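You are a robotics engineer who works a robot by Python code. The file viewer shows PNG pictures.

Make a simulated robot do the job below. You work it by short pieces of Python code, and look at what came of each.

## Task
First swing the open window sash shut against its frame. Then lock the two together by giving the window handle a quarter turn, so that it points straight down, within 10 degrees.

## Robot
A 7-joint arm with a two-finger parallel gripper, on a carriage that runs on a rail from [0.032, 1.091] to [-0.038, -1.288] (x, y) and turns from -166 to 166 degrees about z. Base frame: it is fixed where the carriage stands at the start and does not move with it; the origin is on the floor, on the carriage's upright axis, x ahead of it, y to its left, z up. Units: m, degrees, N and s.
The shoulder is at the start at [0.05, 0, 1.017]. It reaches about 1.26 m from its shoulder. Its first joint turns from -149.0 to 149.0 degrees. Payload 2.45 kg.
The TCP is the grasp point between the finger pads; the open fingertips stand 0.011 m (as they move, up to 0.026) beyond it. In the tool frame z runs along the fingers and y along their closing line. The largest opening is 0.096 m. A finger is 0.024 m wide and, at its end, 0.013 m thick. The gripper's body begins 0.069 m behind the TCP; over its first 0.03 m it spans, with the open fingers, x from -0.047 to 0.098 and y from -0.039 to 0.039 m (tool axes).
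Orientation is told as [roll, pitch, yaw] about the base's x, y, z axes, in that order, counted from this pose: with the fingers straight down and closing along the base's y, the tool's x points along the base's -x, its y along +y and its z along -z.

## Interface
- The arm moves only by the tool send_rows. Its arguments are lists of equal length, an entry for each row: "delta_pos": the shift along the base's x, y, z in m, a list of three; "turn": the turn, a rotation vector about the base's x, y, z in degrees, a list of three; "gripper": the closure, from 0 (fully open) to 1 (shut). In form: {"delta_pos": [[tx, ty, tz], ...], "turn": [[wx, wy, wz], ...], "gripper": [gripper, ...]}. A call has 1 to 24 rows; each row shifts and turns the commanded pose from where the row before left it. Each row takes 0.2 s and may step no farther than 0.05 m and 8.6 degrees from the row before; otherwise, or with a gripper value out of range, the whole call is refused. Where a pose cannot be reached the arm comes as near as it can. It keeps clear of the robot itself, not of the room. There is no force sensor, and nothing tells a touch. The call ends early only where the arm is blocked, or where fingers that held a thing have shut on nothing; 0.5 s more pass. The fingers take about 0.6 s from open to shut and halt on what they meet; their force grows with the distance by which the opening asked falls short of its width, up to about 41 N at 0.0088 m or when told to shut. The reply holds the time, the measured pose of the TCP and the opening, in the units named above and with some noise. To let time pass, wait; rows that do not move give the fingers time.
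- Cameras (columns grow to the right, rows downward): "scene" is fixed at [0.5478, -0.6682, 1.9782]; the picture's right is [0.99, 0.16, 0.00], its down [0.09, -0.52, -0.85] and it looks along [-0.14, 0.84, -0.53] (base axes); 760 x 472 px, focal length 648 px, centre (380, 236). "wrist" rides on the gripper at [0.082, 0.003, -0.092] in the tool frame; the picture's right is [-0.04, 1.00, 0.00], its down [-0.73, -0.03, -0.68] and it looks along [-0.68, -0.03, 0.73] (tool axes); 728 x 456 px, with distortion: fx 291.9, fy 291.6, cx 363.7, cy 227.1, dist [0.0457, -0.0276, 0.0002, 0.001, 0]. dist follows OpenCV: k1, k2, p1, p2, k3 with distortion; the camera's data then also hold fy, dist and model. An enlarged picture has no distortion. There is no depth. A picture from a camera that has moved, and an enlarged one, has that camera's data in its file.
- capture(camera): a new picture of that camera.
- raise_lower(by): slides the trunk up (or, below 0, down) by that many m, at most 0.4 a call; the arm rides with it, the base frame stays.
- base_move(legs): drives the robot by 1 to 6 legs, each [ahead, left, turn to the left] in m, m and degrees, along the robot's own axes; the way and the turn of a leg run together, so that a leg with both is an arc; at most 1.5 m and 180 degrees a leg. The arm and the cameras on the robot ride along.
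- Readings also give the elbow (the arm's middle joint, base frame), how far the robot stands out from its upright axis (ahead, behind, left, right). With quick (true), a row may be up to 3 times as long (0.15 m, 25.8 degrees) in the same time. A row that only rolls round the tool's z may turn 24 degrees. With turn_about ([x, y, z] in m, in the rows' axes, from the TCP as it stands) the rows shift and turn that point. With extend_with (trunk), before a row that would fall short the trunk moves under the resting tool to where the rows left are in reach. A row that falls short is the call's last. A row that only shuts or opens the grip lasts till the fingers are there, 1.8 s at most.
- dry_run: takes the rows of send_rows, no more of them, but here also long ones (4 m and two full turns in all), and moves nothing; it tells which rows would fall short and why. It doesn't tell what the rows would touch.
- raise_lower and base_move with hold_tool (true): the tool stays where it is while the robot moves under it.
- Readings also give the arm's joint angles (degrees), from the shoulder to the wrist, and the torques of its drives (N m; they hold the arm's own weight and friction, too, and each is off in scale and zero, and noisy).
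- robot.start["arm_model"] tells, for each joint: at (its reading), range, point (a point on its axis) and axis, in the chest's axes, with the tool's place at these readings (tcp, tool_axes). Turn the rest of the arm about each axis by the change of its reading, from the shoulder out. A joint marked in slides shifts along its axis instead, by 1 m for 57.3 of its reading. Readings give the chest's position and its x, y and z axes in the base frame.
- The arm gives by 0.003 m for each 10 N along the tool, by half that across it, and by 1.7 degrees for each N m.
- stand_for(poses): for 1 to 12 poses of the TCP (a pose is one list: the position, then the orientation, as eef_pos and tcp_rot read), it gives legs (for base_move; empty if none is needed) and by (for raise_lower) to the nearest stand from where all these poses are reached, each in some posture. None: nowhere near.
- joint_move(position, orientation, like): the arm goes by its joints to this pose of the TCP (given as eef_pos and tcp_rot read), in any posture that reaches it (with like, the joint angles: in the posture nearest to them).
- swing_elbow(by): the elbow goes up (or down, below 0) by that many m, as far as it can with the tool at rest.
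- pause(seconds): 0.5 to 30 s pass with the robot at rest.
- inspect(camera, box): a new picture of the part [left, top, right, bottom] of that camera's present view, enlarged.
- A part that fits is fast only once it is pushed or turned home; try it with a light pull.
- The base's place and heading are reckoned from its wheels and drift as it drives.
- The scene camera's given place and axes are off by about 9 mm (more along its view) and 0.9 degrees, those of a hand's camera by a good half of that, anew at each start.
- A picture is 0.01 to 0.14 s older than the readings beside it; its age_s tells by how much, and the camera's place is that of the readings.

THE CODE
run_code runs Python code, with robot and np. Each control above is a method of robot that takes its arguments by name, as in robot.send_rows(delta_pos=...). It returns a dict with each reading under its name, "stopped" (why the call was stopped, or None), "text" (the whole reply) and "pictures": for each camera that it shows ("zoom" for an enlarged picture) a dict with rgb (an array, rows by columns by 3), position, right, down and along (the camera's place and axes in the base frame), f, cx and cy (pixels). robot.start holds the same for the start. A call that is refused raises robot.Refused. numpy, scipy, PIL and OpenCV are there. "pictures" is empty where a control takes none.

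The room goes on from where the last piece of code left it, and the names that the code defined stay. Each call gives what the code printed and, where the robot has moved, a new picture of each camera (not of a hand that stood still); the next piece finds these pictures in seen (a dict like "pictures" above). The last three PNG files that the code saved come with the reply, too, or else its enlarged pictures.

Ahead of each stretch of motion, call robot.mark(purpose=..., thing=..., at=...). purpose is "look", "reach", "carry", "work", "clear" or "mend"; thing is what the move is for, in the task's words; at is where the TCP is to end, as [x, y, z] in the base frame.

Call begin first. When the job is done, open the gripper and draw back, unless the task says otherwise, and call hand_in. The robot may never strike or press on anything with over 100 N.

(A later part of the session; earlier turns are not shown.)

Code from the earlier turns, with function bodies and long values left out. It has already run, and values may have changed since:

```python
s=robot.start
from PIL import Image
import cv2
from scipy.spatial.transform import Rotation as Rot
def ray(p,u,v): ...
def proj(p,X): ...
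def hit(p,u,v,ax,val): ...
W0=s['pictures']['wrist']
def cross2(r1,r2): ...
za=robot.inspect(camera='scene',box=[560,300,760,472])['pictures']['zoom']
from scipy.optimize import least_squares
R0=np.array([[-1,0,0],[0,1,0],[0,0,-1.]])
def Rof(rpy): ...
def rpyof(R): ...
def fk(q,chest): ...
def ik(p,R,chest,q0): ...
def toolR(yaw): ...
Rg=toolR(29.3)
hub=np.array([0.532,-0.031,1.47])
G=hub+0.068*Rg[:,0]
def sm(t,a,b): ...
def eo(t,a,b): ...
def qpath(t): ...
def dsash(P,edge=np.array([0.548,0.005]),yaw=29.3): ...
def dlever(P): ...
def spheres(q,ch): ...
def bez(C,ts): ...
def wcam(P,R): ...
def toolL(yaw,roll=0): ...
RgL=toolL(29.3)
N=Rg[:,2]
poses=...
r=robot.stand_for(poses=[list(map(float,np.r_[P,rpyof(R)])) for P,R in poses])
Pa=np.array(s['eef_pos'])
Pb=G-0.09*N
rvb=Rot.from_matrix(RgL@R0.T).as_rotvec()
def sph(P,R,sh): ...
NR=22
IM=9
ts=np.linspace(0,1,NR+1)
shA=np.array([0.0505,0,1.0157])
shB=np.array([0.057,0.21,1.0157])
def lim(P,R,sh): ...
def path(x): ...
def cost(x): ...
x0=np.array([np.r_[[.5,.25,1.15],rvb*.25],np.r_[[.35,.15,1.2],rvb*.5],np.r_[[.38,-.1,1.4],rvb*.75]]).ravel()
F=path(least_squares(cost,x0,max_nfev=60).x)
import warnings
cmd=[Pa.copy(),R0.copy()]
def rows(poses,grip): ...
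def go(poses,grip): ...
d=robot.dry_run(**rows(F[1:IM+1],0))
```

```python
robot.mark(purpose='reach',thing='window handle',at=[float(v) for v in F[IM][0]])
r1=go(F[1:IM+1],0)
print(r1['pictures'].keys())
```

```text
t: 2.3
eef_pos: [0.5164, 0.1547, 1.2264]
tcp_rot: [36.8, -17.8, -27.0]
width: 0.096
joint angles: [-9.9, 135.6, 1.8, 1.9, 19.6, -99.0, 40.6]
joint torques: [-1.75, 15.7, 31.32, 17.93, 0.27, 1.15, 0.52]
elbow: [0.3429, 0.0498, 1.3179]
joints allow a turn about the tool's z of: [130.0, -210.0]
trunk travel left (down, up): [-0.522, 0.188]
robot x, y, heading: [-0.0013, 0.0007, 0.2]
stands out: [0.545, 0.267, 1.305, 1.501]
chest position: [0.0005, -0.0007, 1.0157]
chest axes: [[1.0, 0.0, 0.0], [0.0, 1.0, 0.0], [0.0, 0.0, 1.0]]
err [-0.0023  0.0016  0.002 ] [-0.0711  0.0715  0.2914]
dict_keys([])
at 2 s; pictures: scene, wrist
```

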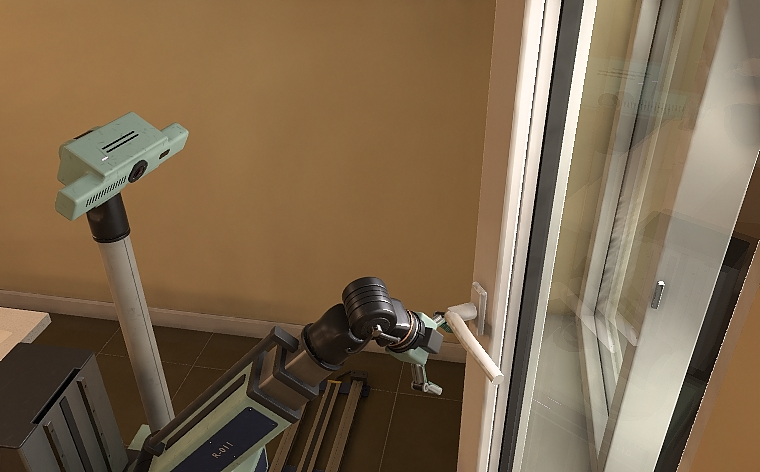

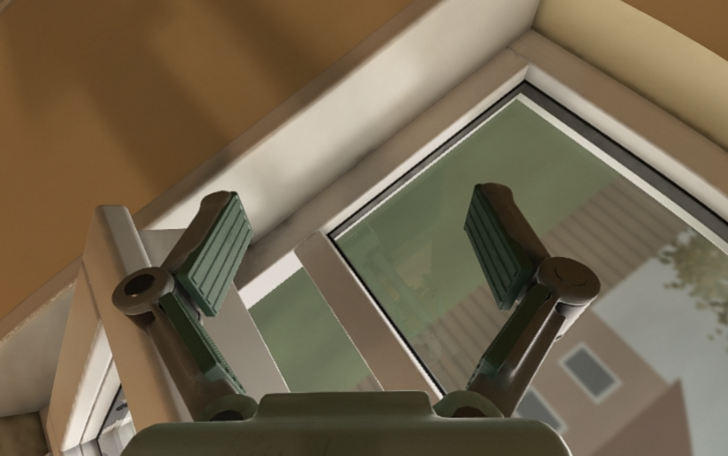

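```python
S1=seen['scene'];W1=seen['wrist']
def save(p,name,sc=2,pts=None):
    im=cv2.resize(p['rgb'],None,fx=sc,fy=sc,interpolation=cv2.INTER_CUBIC).copy()
    if pts is not None:
        for u,v in proj(p,pts):
            if abs(u)<5000 and abs(v)<5000: cv2.drawMarker(im,(int(round((u+.5)*sc-.5)),int(round((v+.5)*sc-.5))),(255,0,0),cv2.MARKER_CROSS,12,1)
    Image.fromarray(im).save(name)
save(W1,'w1.png')
z1a=robot.inspect(camera='wrist',box=[0,190,330,456])['pictures']['zoom'];save(z1a,'z1a.png')
z1s=robot.inspect(camera='scene',box=[340,260,520,410])['pictures']['zoom'];save(z1s,'z1s.png',2,[np.array(r1['eef_pos'])+Rof(r1['tcp_rot'])@np.array(l) for l in [(0,.048,.011),(0,-.048,.011),(0,0,-.2166)]])
print(W1['position'])
```

```text
[0.4034 0.1536 1.272 ]
at 2 s; pictures: w1.png, z1a.png, z1s.png
```

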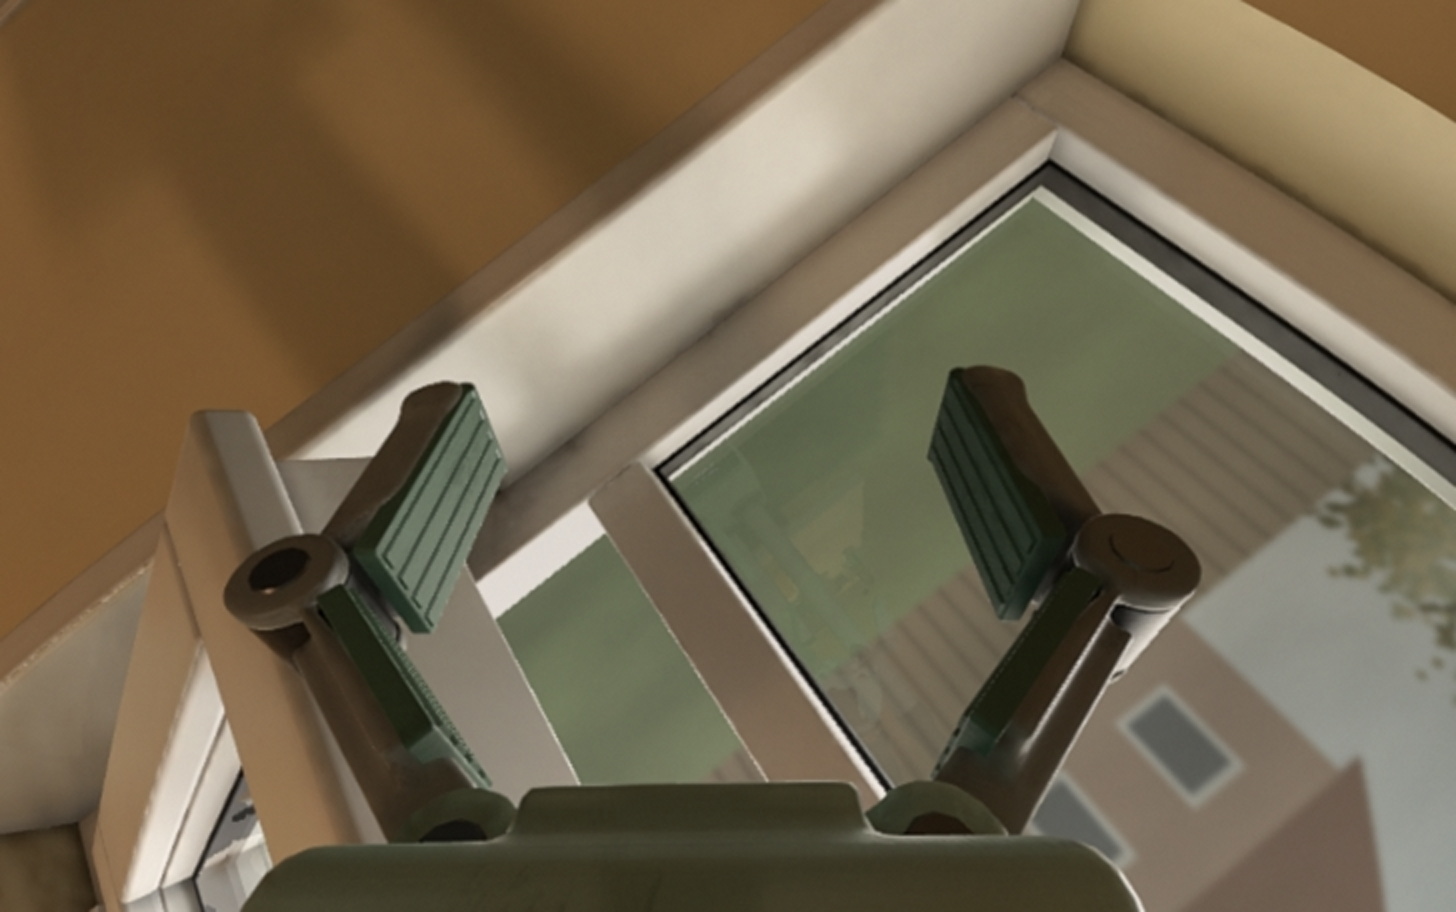

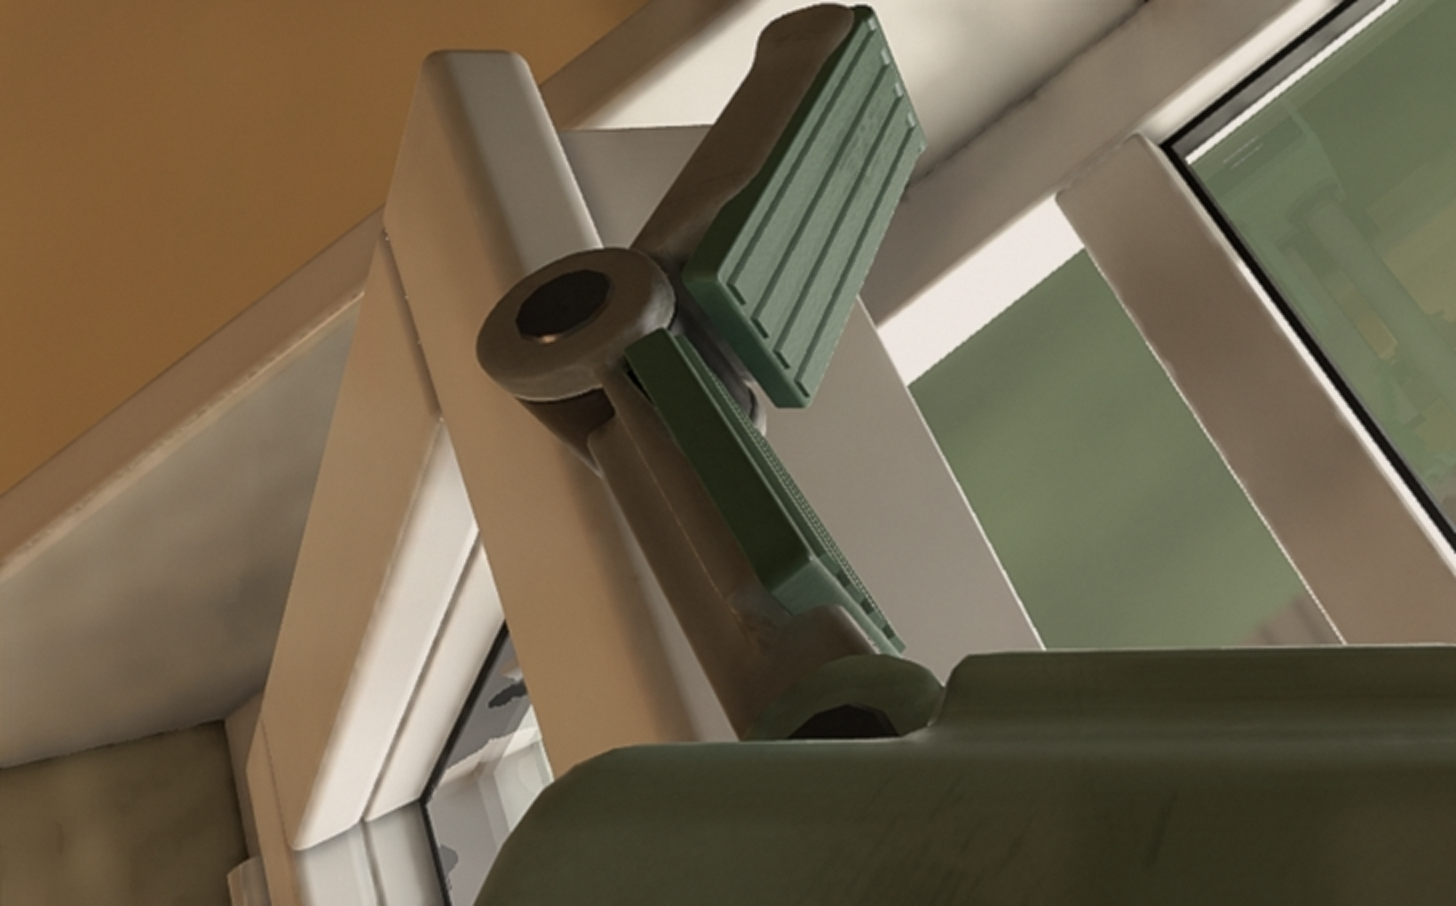

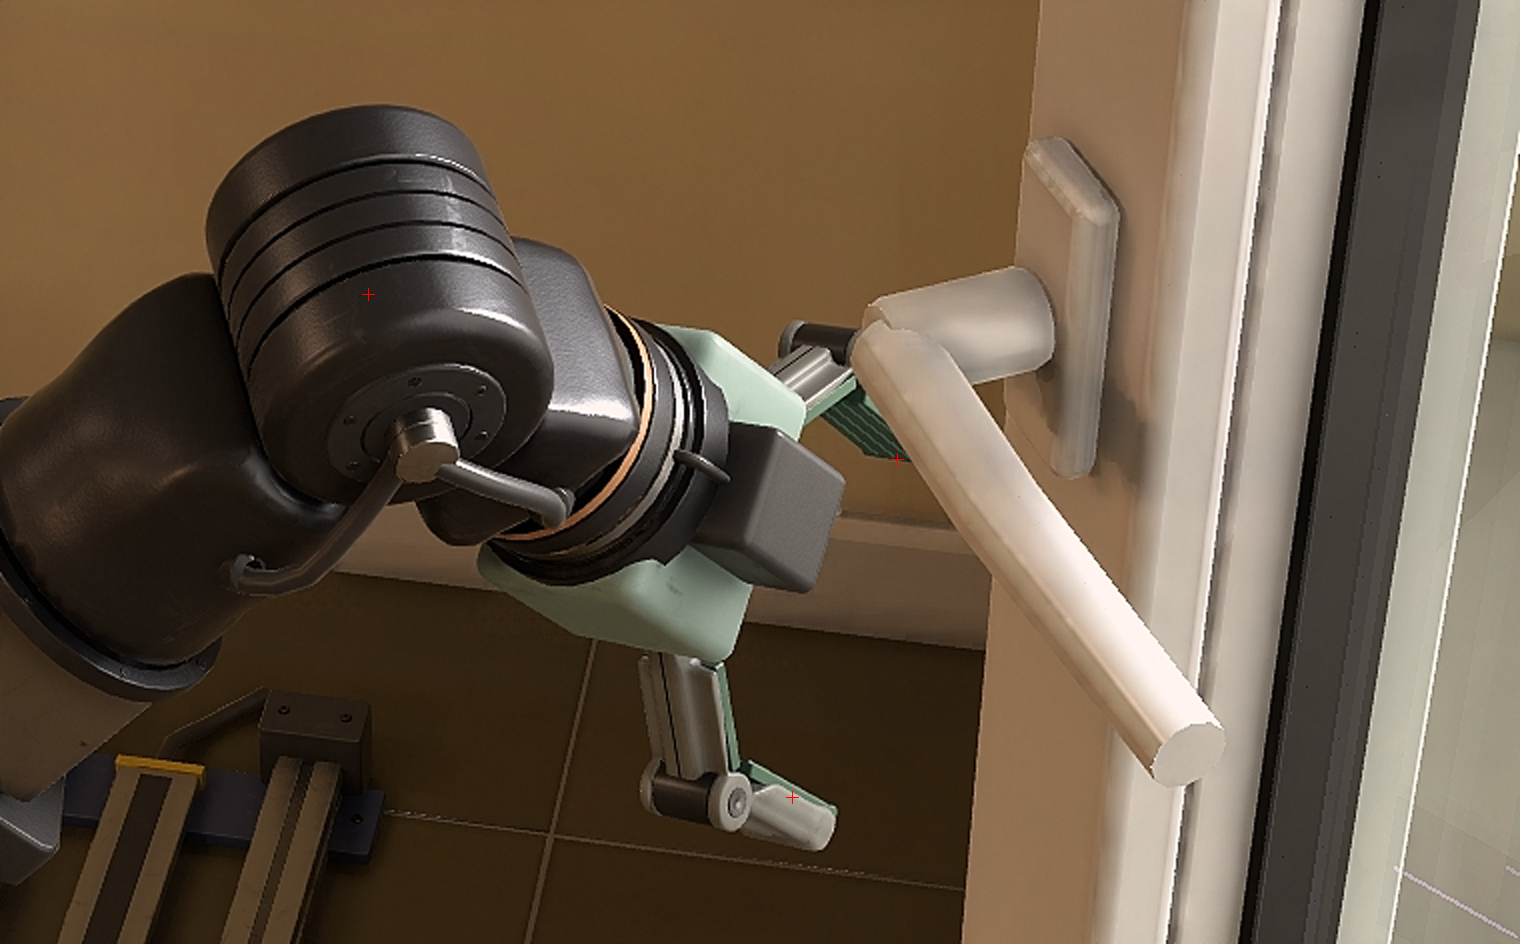

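```python
def tri(rs):
    A=sum(np.eye(3)-np.outer(d,d) for o,d in rs);b=sum((np.eye(3)-np.outer(d,d))@o for o,d in rs);X=np.linalg.solve(A,b)
    return X,[round(float(np.linalg.norm(np.cross(X-o,d))),4) for o,d in rs]
h=lambda u,v,sc=2:((u+.5)/sc-.5,(v+.5)/sc-.5)
e=cross2(ray(S1,474-5,270-2.5),ray(z1a,*h(426,52)));print('edge',e)
o,d=ray(z1a,*h(426,52));E=o+d*(e[0]-o[0])/d[0];print(E)
B=hit(z1a,*h(246,772),2,E[2]);print('hinge side corner',B,np.linalg.norm(B-E),np.degrees(np.arctan2(B[0]-E[0],E[1]-B[1])))
print('glass corner L',tri([ray(W0,681,317),ray(W1,*h(1037,198))]),'R',tri([ray(W0,227,320),ray(W1,*h(671,480))]))
print('mullion',cross2(ray(W0,88,321),ray(z1a,*h(1087,250))),cross2(ray(S1,670-5,245-2.5),ray(z1a,*h(1087,250))))
```

```text
edge [0.5504 0.0134]
[0.5504 0.0134 1.072 ]
hinge side corner [ 0.7454 -0.3554  1.072 ] 0.4172042033442874 27.873603985587344
glass corner L (array([0.8814, 0.4986, 1.0777]), [0.001, 0.001]) R (array([0.8563, 0.0984, 1.0823]), [0.0044, 0.0044])
mullion [0.7903 0.0476] [0.7849 0.0491]
at 2 s; pictures: none, as the robot has not moved
```

```python
robot.mark(purpose='reach',thing='window handle',at=[float(v) for v in F[18][0]])
rb=robot.base_move(legs=[[0.007,0.21,0]],hold_tool=True);print(rb['text'])
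print(np.array(rb['eef_pos'])-cmd[0])
print(robot.dry_run(**rows(F[IM+1:19],0))['text'])
```

```text
t: 7.1
eef_pos: [0.5169, 0.157, 1.2267]
tcp_rot: [36.7, -17.8, -27.0]
width: 0.096
joint angles: [22.6, 134.2, 2.1, 2.2, 37.6, -108.9, 19.2]
joint torques: [-0.42, 15.79, 30.96, 17.25, 0.4, 0.89, 0.43]
elbow: [0.3468, 0.0919, 1.3177]
trunk travel left (down, up): [-0.522, 0.188]
robot x, y, heading: [0.0025, 0.2126, -0.0]
stands out: [0.539, 0.267, 1.092, 1.714]
chest position: [0.0061, 0.2128, 1.0183]
chest axes: [[1.0, 0.0, 0.0], [0.0, 1.0, -0.0005], [0.0, 0.0005, 1.0]]
[-0.0018  0.0039  0.0023]
every row is in reach
at 7 s; pictures: scene, wrist
```

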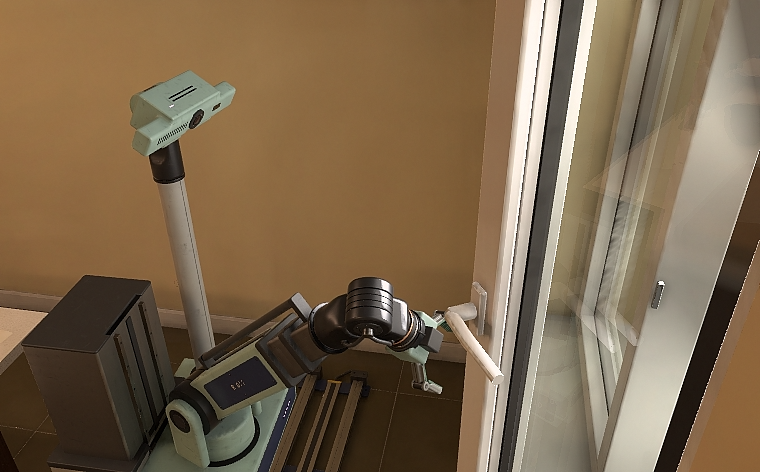

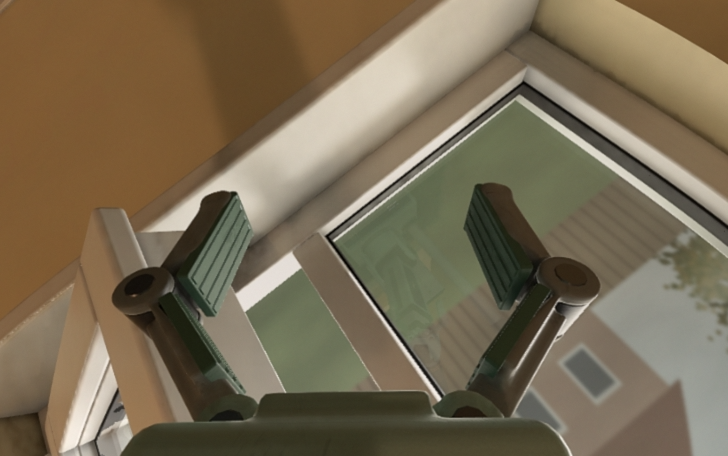

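```python
S2=seen['scene'];W2=seen['wrist']
z2a=robot.inspect(camera='wrist',box=[0,190,330,456])['pictures']['zoom']
cmd[0]=np.array(rb['eef_pos'])
robot.mark(purpose='reach',thing='window handle',at=[float(v) for v in F[19][0]])
r3=go(F[IM+1:20],0)
```

```text
t: 9.5
eef_pos: [0.4547, -0.0891, 1.4]
tcp_rot: [80.6, -6.9, -54.2]
width: 0.096
joint angles: [62.3, 131.2, 5.0, 5.1, 87.4, -101.4, 33.3]
joint torques: [-1.13, 17.18, 29.92, 16.52, 0.93, 1.26, 0.54]
elbow: [0.2421, -0.1471, 1.3676]
joints allow a turn about the tool's z of: [130.0, -200.0]
trunk travel left (down, up): [-0.522, 0.188]
robot x, y, heading: [0.0024, 0.2125, -0.0]
stands out: [0.467, 0.267, 1.092, 1.714]
chest position: [0.006, 0.2124, 1.0183]
chest axes: [[1.0, 0.0, 0.0], [0.0, 1.0, -0.0001], [0.0, 0.0001, 1.0]]
err [ 0.0007 -0.0004 -0.0003] [-0.1039 -0.1091  0.497 ]
at 10 s; pictures: scene, wrist, 019_zoom.png
```

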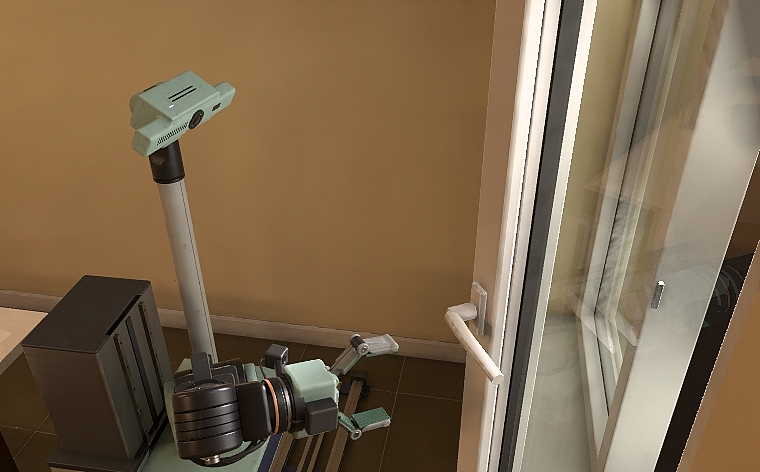

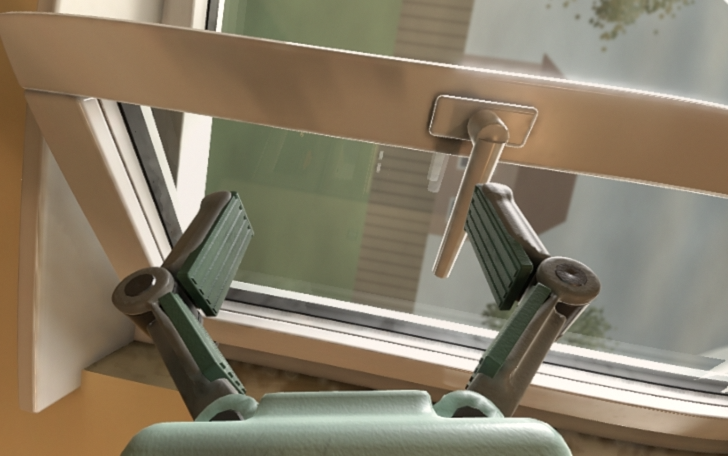

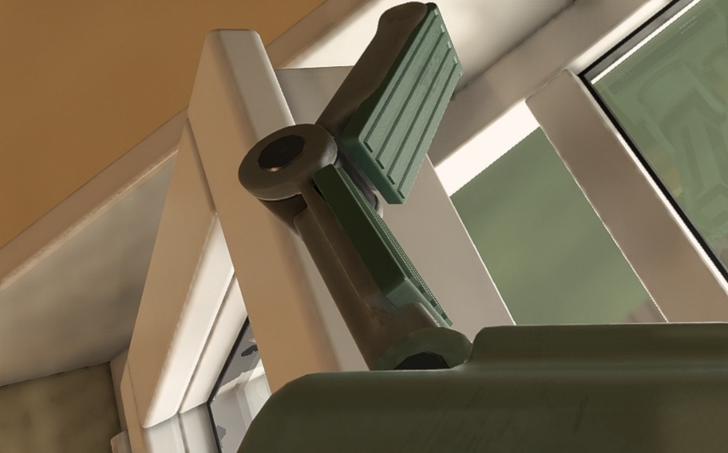

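```python
S3=seen['scene'];W3=seen['wrist']
z3h=robot.inspect(camera='wrist',box=[380,80,580,290])['pictures']['zoom'];save(z3h,'z3h.png')
z3g=robot.inspect(camera='wrist',box=[60,270,360,440])['pictures']['zoom'];save(z3g,'z3g.png')
z3s=robot.inspect(camera='scene',box=[310,270,530,450])['pictures']['zoom'];save(z3s,'z3s.png',2,[np.array(r3['eef_pos'])+Rof(r3['tcp_rot'])@np.array(l) for l in [(0,.048,.011),(0,-.048,.011),(0.012,-.048,.011),(-0.012,-.048,.011)]])
```

```text
at 10 s; pictures: z3h.png, z3g.png, z3s.png
```

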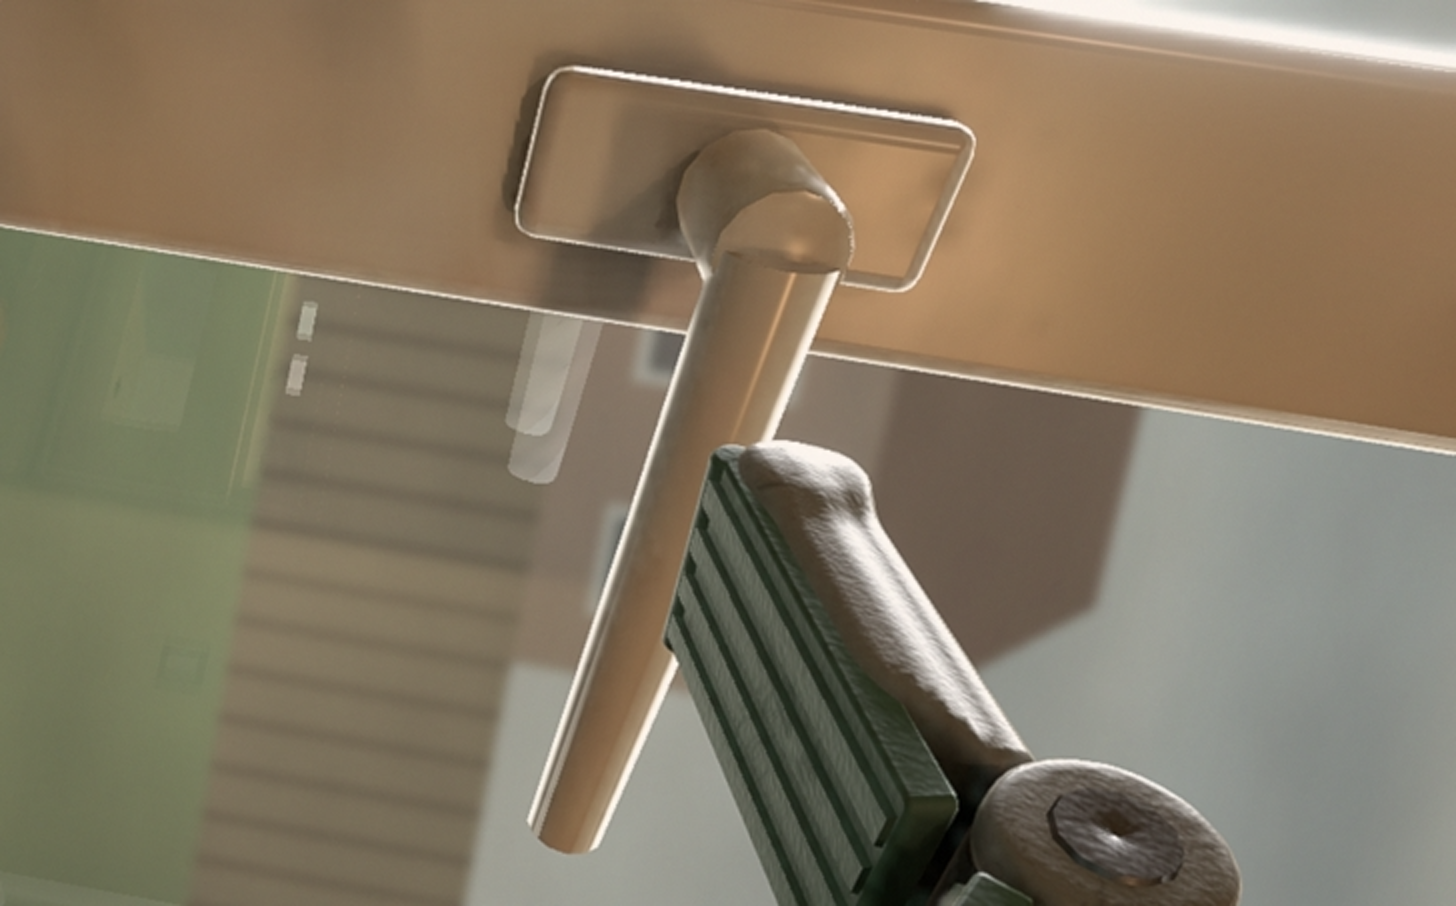

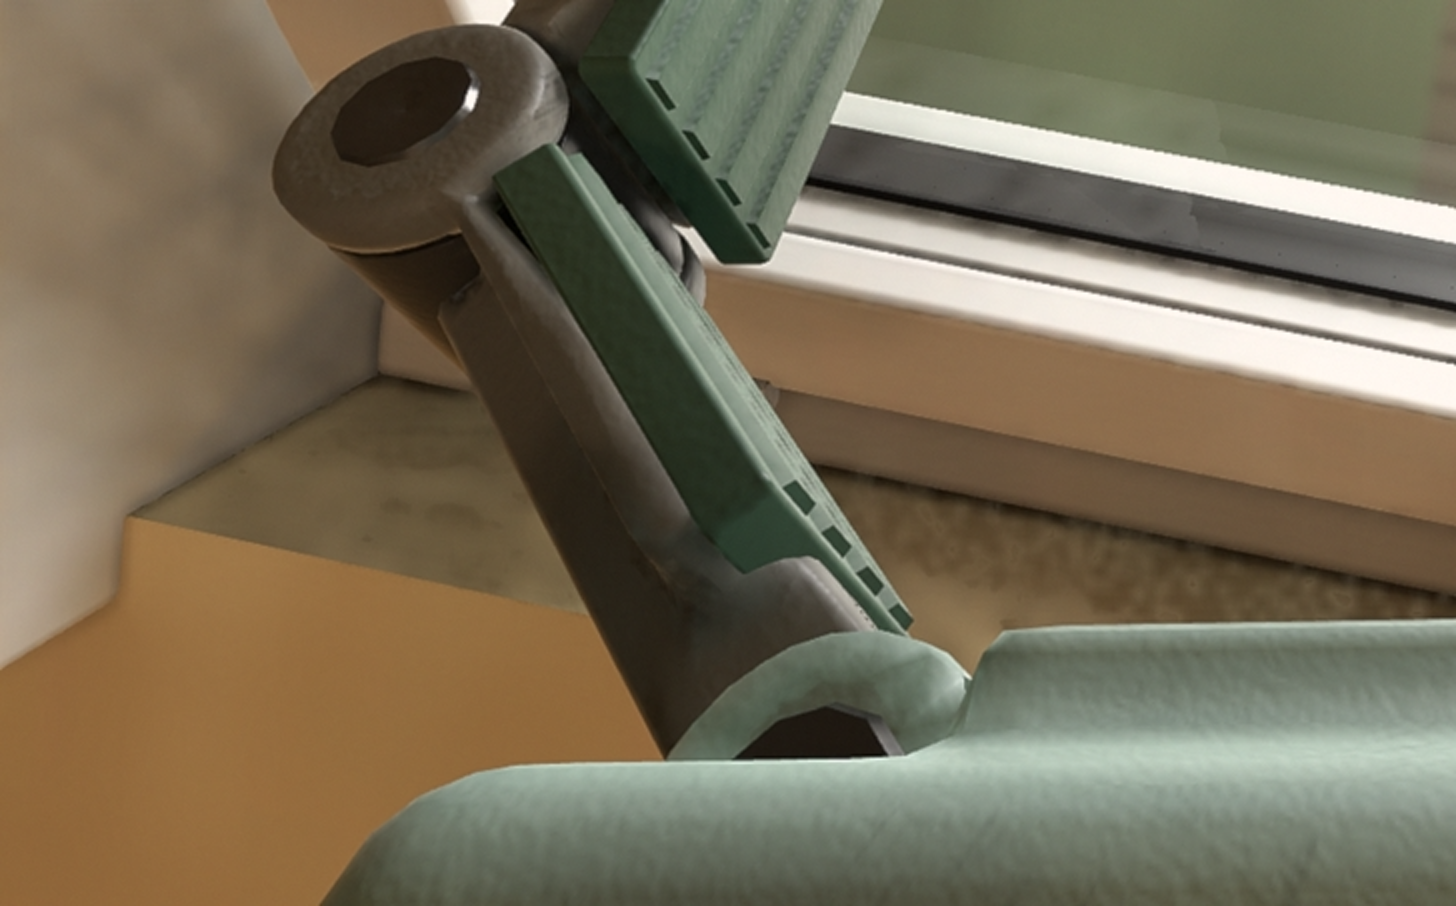

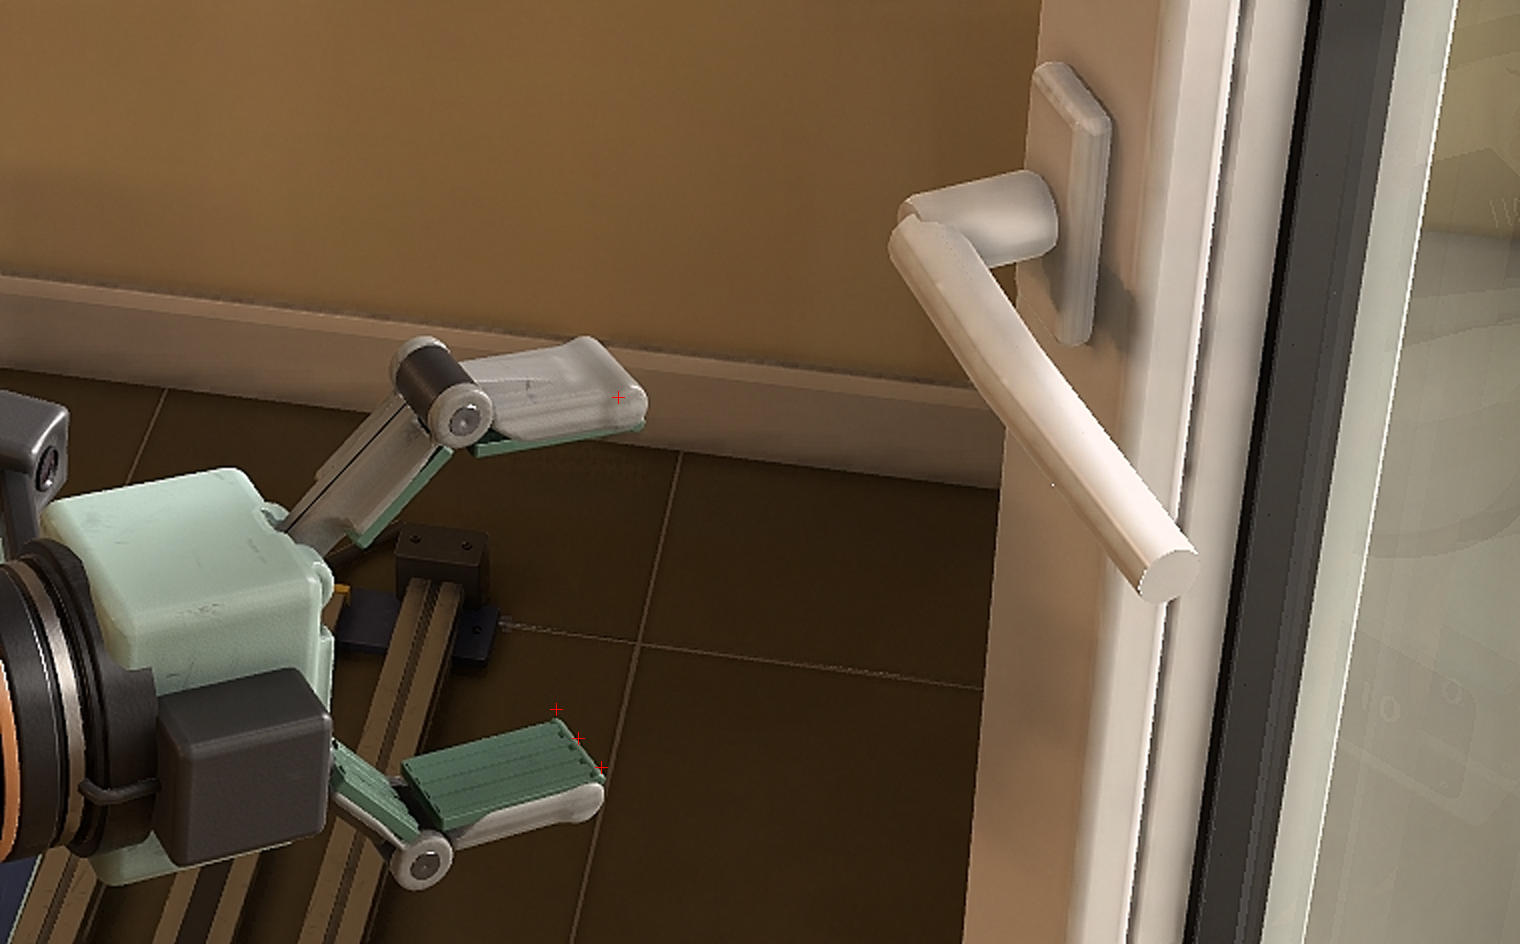

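```python
z3c=robot.inspect(camera='wrist',box=[0,0,260,200])['pictures']['zoom'];save(z3c,'z3c.png')
z3u=robot.inspect(camera='wrist',box=[480,300,728,456])['pictures']['zoom'];save(z3u,'z3u.png')
save(W3,'w3.png')
```

```text
at 10 s; pictures: z3c.png, z3u.png, w3.png
```

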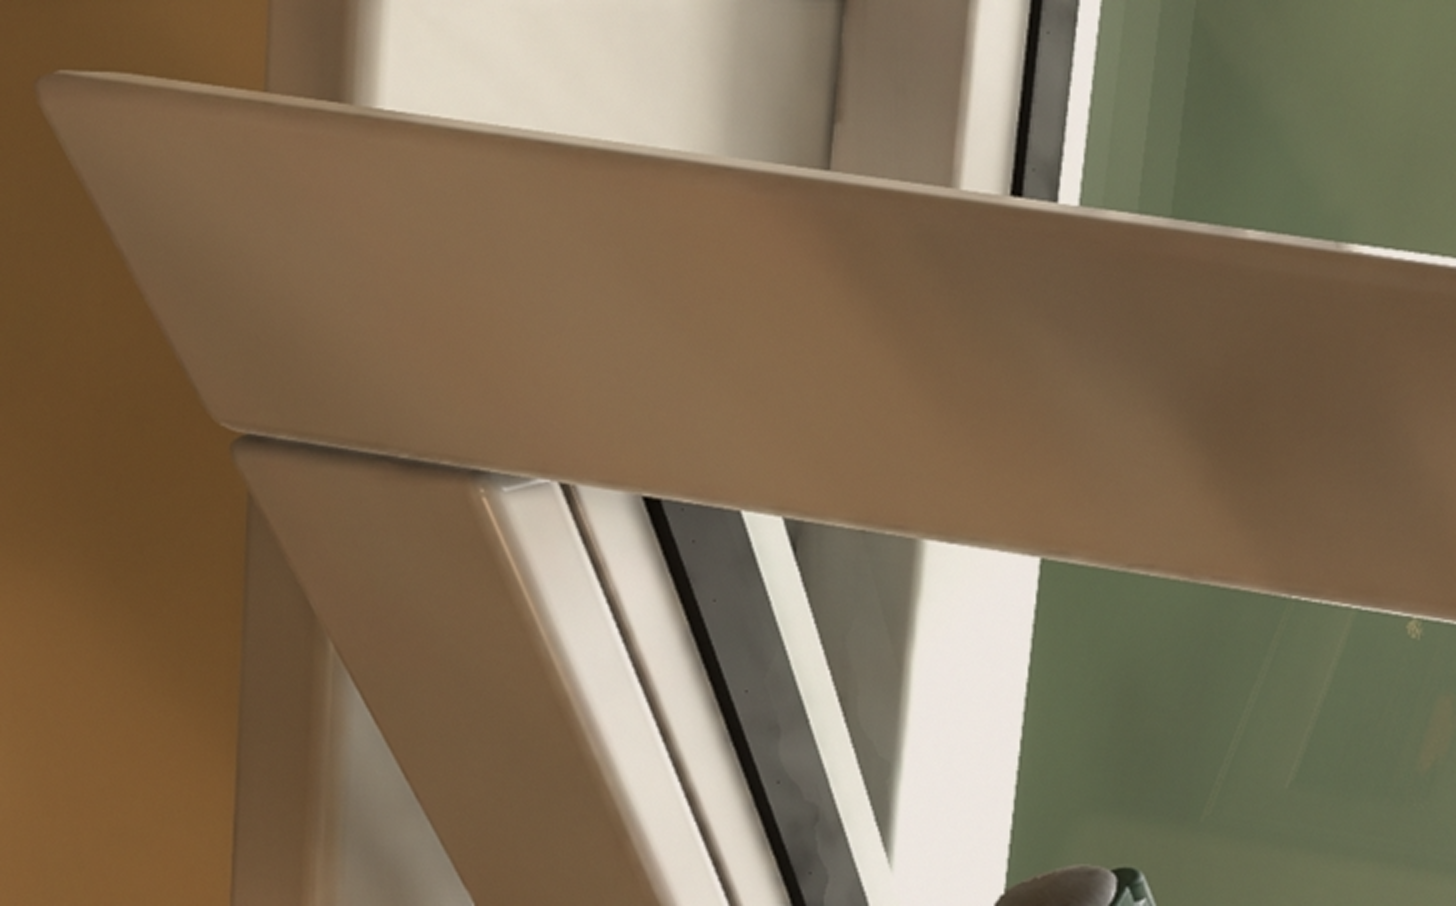

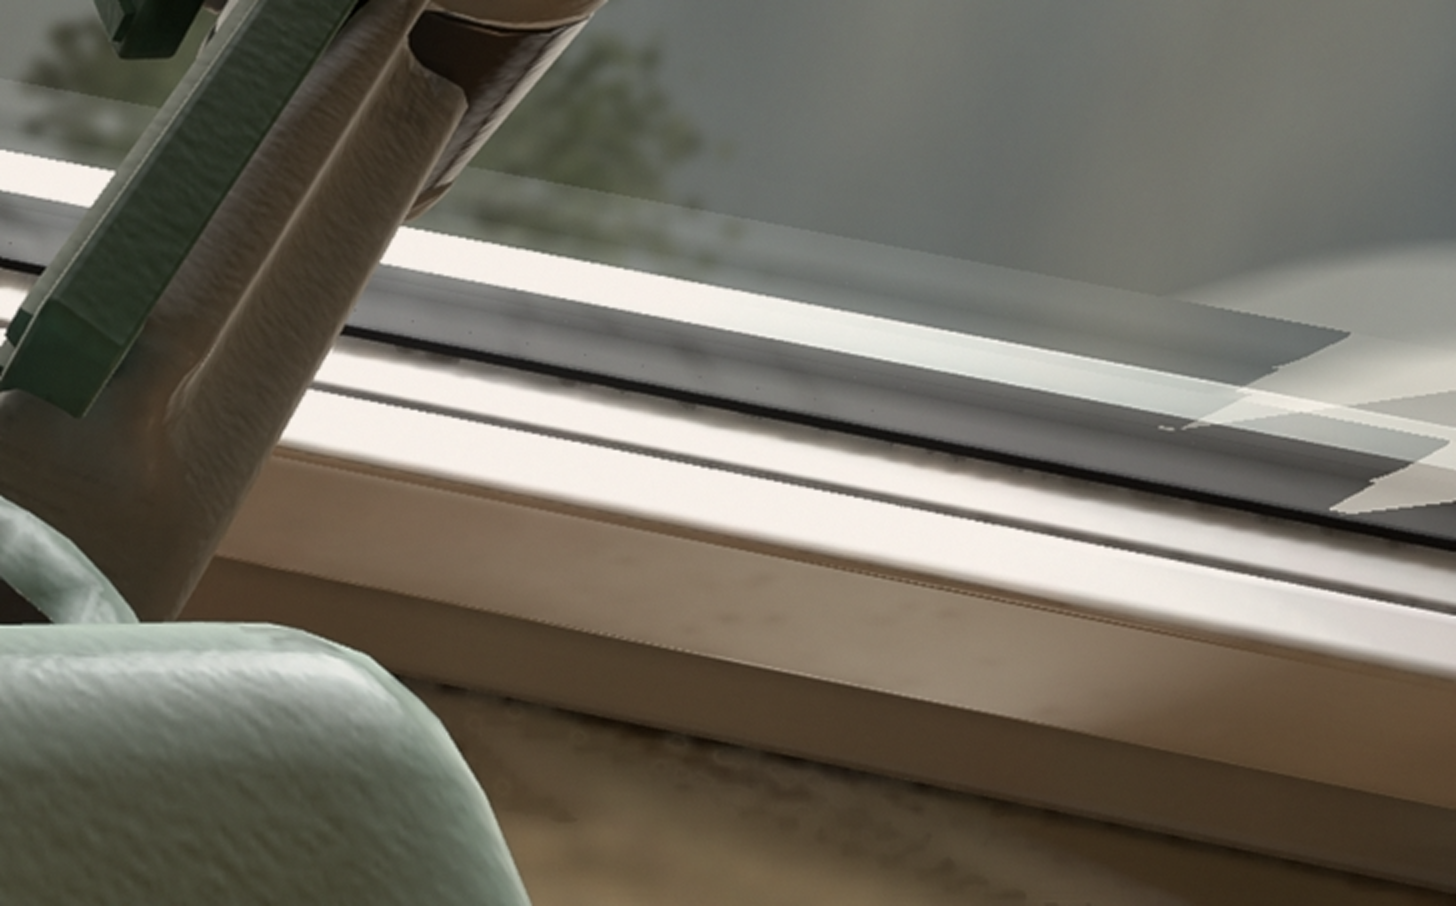

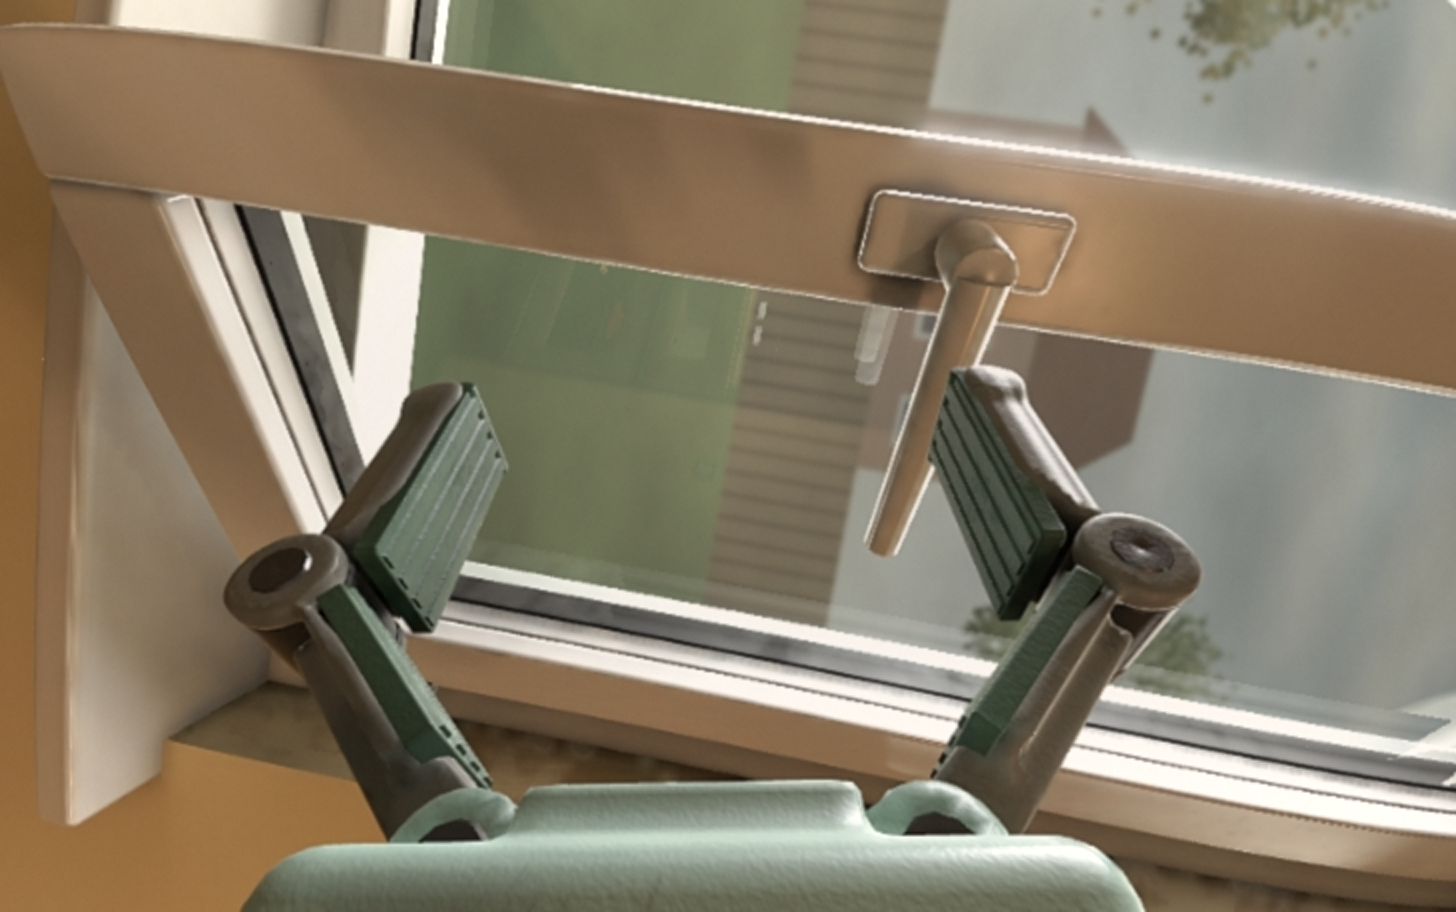

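```python
PR=dict(Ex=(.55,1),Ey=(.013,1),th=(28.5,100),zb=(1.072,1),W=(.417,1),sw=(.055,1),rw=(.055,1),ah=(.028,1),zh=(1.47,1),d=(.04,.02),L=(.12,1),aH=(.0,.02),bH=(0.005,.01),zH1=(1.1,1),zH2=(1.17,1),
 Mx=(.79,1),My=(.048,1),ph=(-1.8,5),zs=(1.02,1),fR=(.43,1),fL=(.5,1),zf=(1.08,1),rt=(.008,.003),rww=(.014,1),rh=(.033,1),pw=(.012,.001),pz=(.011,.001),py=(.048,.0005),dt=(.006,.003),
 g1x=(.88,1),g1y=(.5,1),g1z=(1.08,1),g2y=(.1,1))
for k in 'xyz':
    PR['wt'+k]=(0,.003);PR['wr'+k]=(0,.35);PR['st'+k]=(0,.007);PR['sr'+k]=(0,.6)
    for i in range(12): PR[f'p{i}t'+k]=(0,.0015 if i<2 else .0005);PR[f'p{i}r'+k]=(0,.2 if i<2 else .1)
def axes(a): a=np.radians(a);return np.array([np.sin(a),-np.cos(a),0]),np.array([np.cos(a),np.sin(a),0])
Z=np.array([0,0,1.])
def sp(p,a,b,z): u,n=axes(p['th']);return np.array([p['Ex'],p['Ey'],0])+a*u+b*n+z*Z
def fp(p,a,b,z): u,n=axes(p['ph']);return np.array([p['Mx'],p['My'],0])+a*u+b*n+z*Z
v3=lambda p,k:np.array([p[k+c] for c in 'xyz'])
def cam(p,c,i):
    d={k:v for k,v in c.items() if k!='rgb'};R=np.stack([c['right'],c['down'],c['along']],1);pos=np.array(c['position'])
    pre='s' if i is None else 'w'
    pos=pos+R@v3(p,pre+'t');R=R@Rot.from_rotvec(np.radians(v3(p,pre+'r'))).as_matrix()
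    if i is not None and i>=0: pos=pos+v3(p,f'p{i}t');R=Rot.from_rotvec(np.radians(v3(p,f'p{i}r'))).as_matrix()@R
    d.update(position=pos,right=R[:,0],down=R[:,1],along=R[:,2]);return d
OB=[]
def pt(c,i,uv,fn,sg=3,sc=2): OB.append(('p',c,i,h(*uv,sc),fn,sg/sc))
def vl(c,i,uvs,fn,sg=3,sc=2):
    for uv in uvs: OB.append(('v',c,i,h(*uv,sc),fn,sg/sc))
cE=lambda p:sp(p,0,0,p['zb']);cJ=lambda p:sp(p,p['sw'],0,p['zb']);cI=lambda p:sp(p,p['sw'],0,p['zb']+p['rw'])
cI2=lambda p:sp(p,p['W']-p['sw'],0,p['zb']+p['rw']);cJ2=lambda p:sp(p,p['W']-p['sw'],0,p['zb']);cB=lambda p:sp(p,p['W'],0,p['zb'])
cH1=lambda p:sp(p,p['W']+p['aH'],p['bH'],p['zH1']);cH2=lambda p:sp(p,p['W']+p['aH'],p['bH'],p['zH2'])
fR=lambda p:fp(p,p['fR'],0,p['zs']);fL=lambda p:fp(p,-p['fL'],0,p['zs']);fM=lambda p:fp(p,0,0,p['zf'])
cHub=lambda p:sp(p,p['ah'],-p['d'],p['zh']);cEnd=lambda p:sp(p,p['ah']+p['L'],-p['d'],p['zh']);cTop=lambda p:sp(p,p['ah'],-p['d']-p['dt'],p['zh'])
ros=lambda i,j:(lambda p:sp(p,p['ah']+i*p['rww'],-p['rt'],p['zh']+j*p['rh']))
for uv,fn,sg in [((424,50),cE,3),((383,230),cJ,4),((441,418),cI,5),((291,852),cI2,3),((260,720),cJ2,5),((246,772),cB,4),((245,867),cH1,5),((223,720),fR,3),((1057,195),fM,3)]: pt(z1a,1,uv,fn,sg)
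vl(z1a,1,[(1087,250),(1342,642)],fM);vl(z1a,1,[(510,625),(553,778)],cJ)
pt(W1,1,(1063,56),fL,3)
g1=lambda p:np.array([p['g1x'],p['g1y'],p['g1z']]);g2=lambda p:g1(p)+axes(p['ph'])[0]*(p['g1y']-p['g2y'])
pt(W0,0,(681,317),g1,1.5,1);pt(W1,1,(1037,198),g1);pt(W0,0,(227,320),g2,1.5,1);pt(W1,1,(671,480),g2)
vl(W0,0,[(88,321),(5,440)],fM,1.5,1)
for uv,fn,sg in [((26,70),cE,5),((225,432),cJ,4),((478,472),cI,6)]: pt(z3c,3,uv,fn,sg)
vl(z3c,3,[(1440,262)],cE,5);vl(z3c,3,[(1440,620)],cJ)
pt(z3g,3,(380,373),fR);pt(z3g,3,(772,394),cH2,4);vl(z3g,3,[(790,392),(1440,520)],cB);vl(z3g,3,[(720,276),(1440,412)],cI2,4)
vl(z3u,3,[(220,558),(1440,803)],cB);vl(z3u,3,[(290,446),(1440,675)],cI2,4)
vl(z3h,3,[(0,225),(1450,453)],cJ)
pt(z3h,3,(785,250),cTop,4);pt(z3h,3,(564,835),cEnd,4)
for uv,i,j in [((550,64),-1,-1),((982,123),-1,1),((912,294),1,1),((510,234),1,-1)]: pt(z3h,3,uv,ros(i,j),5)
pt(z3s,None,(1170,575),cEnd,2);pt(z3s,None,(926,243),cHub,6);pt(z3s,None,(1030,214),ros(0,0),5)
pt(z3s,None,(1034,62),ros(-1,1),6);pt(z3s,None,(1086,131),ros(1,1),6);pt(z3s,None,(1066,350),ros(1,-1),6)
vl(z3s,None,[(1042,5),(964,935)],cE,4)
vl(za,None,[(447,40),(333,455)],fM,2,1)
def pad(r,i,j): P=np.array(r['eef_pos']);R=Rof(r['tcp_rot']);return lambda p:P+R@np.array([i*p['pw'],j*p['py'],p['pz']])
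pt(z3s,None,(556,718),pad(r3,1,-1),4);pt(z3s,None,(606,779),pad(r3,-1,-1),4);pt(z3s,None,(645,430),pad(r3,-1,1),4)
for uv,i,j in [((471,383),1,-1),((509,466),-1,-1),((952,369),1,1),((927,456),-1,1)]: pt(W3,-1,uv,pad(r3,i,j),4)
def fit(verbose=True):
    ks=list(PR);m=np.array([PR[k][0] for k in ks],float);sg=np.array([PR[k][1] for k in ks],float)
    def res(x,sep=False):
        p=dict(zip(ks,x));out=[];cc={}
        for t,c,i,uv,fn,s_ in OB:
            if (id(c),i) not in cc: cc[id(c),i]=cam(p,c,i)
            C=cc[id(c),i];X=fn(p)
            if t=='p': out.append((proj(C,X)[0]-uv)/s_)
            else:
                o,d=ray(C,*uv);nn=np.cross(X-o,Z) if t=='v' else np.cross(X[0]-o,X[1]-o);out.append([d@nn/np.linalg.norm(nn)*C['f']/(d@C['along'])/s_])
        return out if sep else np.r_[np.concatenate(out),(x-m)/sg]
    so=least_squares(res,m,x_scale=np.minimum(sg,np.where(np.abs(m)>1.7,1,.01)),loss='soft_l1',f_scale=2,max_nfev=40)
    sd=np.sqrt(np.diag(np.linalg.inv(so.jac.T@so.jac)));p=dict(zip(ks,so.x))
    if verbose:
        print({k:(round(float(v),4),round(float(e),4)) for k,v,e in zip(ks,so.x,sd) if not(k[0]=='p' and k[1].isdigit())})
        print([np.round(o,1).tolist() for o in res(so.x,True)])
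    return p
p=fit();print('hub',cHub(p),'end',cEnd(p),'hinge',cH1(p),'hinge off frame',(cH1(p)-fM(p))@axes(p['ph'])[1])
```

```text
{'Ex': (0.5564, 0.0012), 'Ey': (0.0171, 0.001), 'th': (28.2445, 0.2409), 'zb': (1.0733, 0.0016), 'W': (0.4194, 0.003), 'sw': (0.061, 0.0006), 'rw': (0.0562, 0.0011), 'ah': (0.0301, 0.0007), 'zh': (1.4675, 0.0009), 'd': (0.0426, 0.0012), 'L': (0.1204, 0.001), 'aH': (-0.0071, 0.0045), 'bH': (-0.0056, 0.0017), 'zH1': (1.1115, 0.0027), 'zH2': (1.191, 0.0026), 'Mx': (0.7879, 0.0019), 'My': (0.055, 0.0015), 'ph': (-1.7035, 0.2996), 'zs': (1.0333, 0.0021), 'fR': (0.4446, 0.0027), 'fL': (0.4892, 0.0045), 'zf': (1.0831, 0.0023), 'rt': (0.0111, 0.0011), 'rww': (0.0139, 0.0004), 'rh': (0.0341, 0.0004), 'pw': (0.0122, 0.0004), 'pz': (0.0098, 0.001), 'py': (0.0483, 0.0004), 'dt': (0.0045, 0.0018), 'g1x': (0.8661, 0.0061), 'g1y': (0.4889, 0.0063), 'g1z': (1.0837, 0.0033), 'g2y': (0.1046, 0.003), 'wtx': (0.0032, 0.0006), 'wrx': (0.131, 0.209), 'stx': (-0.0045, 0.0041), 'srx': (0.3894, 0.3169), 'wty': (-0.0025, 0.0009), 'wry': (0.2441, 0.1458), 'sty': (0.0035, 0.0046), 'sry': (0.2874, 0.3038), 'wtz': (0.0031, 0.0012), 'wrz': (-0.0651, 0.1051), 'stz': (-0.0021, 0.0049), 'srz': (0.4465, 0.2649)}
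[[0.9, 1.0], [0.1, -0.8], [0.0, -0.6], [0.0, 1.5], [0.5, -1.8], [0.4, -0.4], [0.2, -0.0], [-0.3, -0.1], [-1.1, 0.6], [0.4], [0.5], [-1.1], [-0.2], [-0.1, -0.1], [0.2, 0.2], [-0.8, -0.3], [0.1, -0.2], [0.0, 0.4], [-1.1], [0.9], [0.2, -0.4], [-0.1, -0.1], [-1.0, -0.3], [-0.3], [-0.3], [0.2, -0.1], [-0.0, 0.1], [-0.0], [-1.2], [1.1], [-0.5], [0.3], [-0.5], [0.4], [0.5], [-0.3], [0.3], [-0.9, 0.8], [-0.3, -1.5], [0.7, -0.4], [0.7, 0.3], [-0.1, -0.1], [0.6, -0.3], [-0.3, 0.9], [0.1, -1.0], [3.3, -1.0], [-0.6, -0.0], [-0.3, -0.6], [-0.7, 0.7], [-0.2], [0.6], [0.6], [-0.7], [0.9, 0.1], [-0.2, -0.5], [-0.1, -0.1], [0.5, -0.3], [-0.2, 0.4], [-0.3, -0.5], [-0.1, 0.0]]
hub [ 0.5331 -0.0296  1.4675] end [ 0.5901 -0.1356  1.4675] hinge [ 0.7465 -0.3487  1.1115] hinge off frame -0.02935150434273869
at 10 s; pictures: none, as the robot has not moved
```

```python
U,N=axes(p['th']);th0=p['th'];hub=cHub(p);RG=0.07
G=hub+RG*U-0.003*N;RgL=toolL(th0)
def slerp(Ra,Rb,t): return Rot.from_rotvec(Rot.from_matrix(Rb@Ra.T).as_rotvec()*t).as_matrix()@Ra
tt=np.array([.12,.25,.39,.53,.67,.8,.92,1.])
Ps=bez(np.array([cmd[0],G-0.092*N-0.012*U-0.02*Z,G-0.06*N,G]),tt)
seq=[(P,slerp(cmd[1],RgL,min(1,t/.67))) for P,t in zip(Ps,tt)]
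for P,R in seq: print(np.array([(P-G)@U,(P-G)@N,(P-G)[2]]))
robot.mark(purpose='reach',thing='window handle',at=[float(v) for v in G])
r4=go(seq,[0,0,0,.1,.2,.3,.4,.5])
```

```text
[-0.0411 -0.0925 -0.0514]
[-0.0284 -0.0872 -0.0368]
[-0.0178 -0.0783 -0.024 ]
[-0.01   -0.0659 -0.014 ]
[-0.0046 -0.0502 -0.0068]
[-0.0016 -0.0326 -0.0025]
[-0.0002 -0.0139 -0.0004]
[0. 0. 0.]
t: 11.6
eef_pos: [0.5623, -0.0943, 1.4666]
tcp_rot: [89.7, -0.3, -61.3]
width: 0.0475
joint angles: [52.3, 131.0, 6.5, 6.6, 83.9, -83.3, 41.1]
joint torques: [-1.15, 20.83, 28.92, 15.83, 0.86, 1.34, 0.54]
elbow: [0.3249, -0.139, 1.4016]
joints allow a turn about the tool's z of: [130.0, -210.0]
trunk travel left (down, up): [-0.522, 0.188]
robot x, y, heading: [0.0024, 0.2125, -0.0]
stands out: [0.585, 0.267, 1.092, 1.714]
chest position: [0.0061, 0.2123, 1.0183]
chest axes: [[1.0, 0.0, 0.0], [0.0, 1.0, 0.0], [0.0, 0.0, 1.0]]
err [-0.0013 -0.0017 -0.0009] [-0.4067  0.1207  0.4547]
at 12 s; pictures: scene, wrist
```

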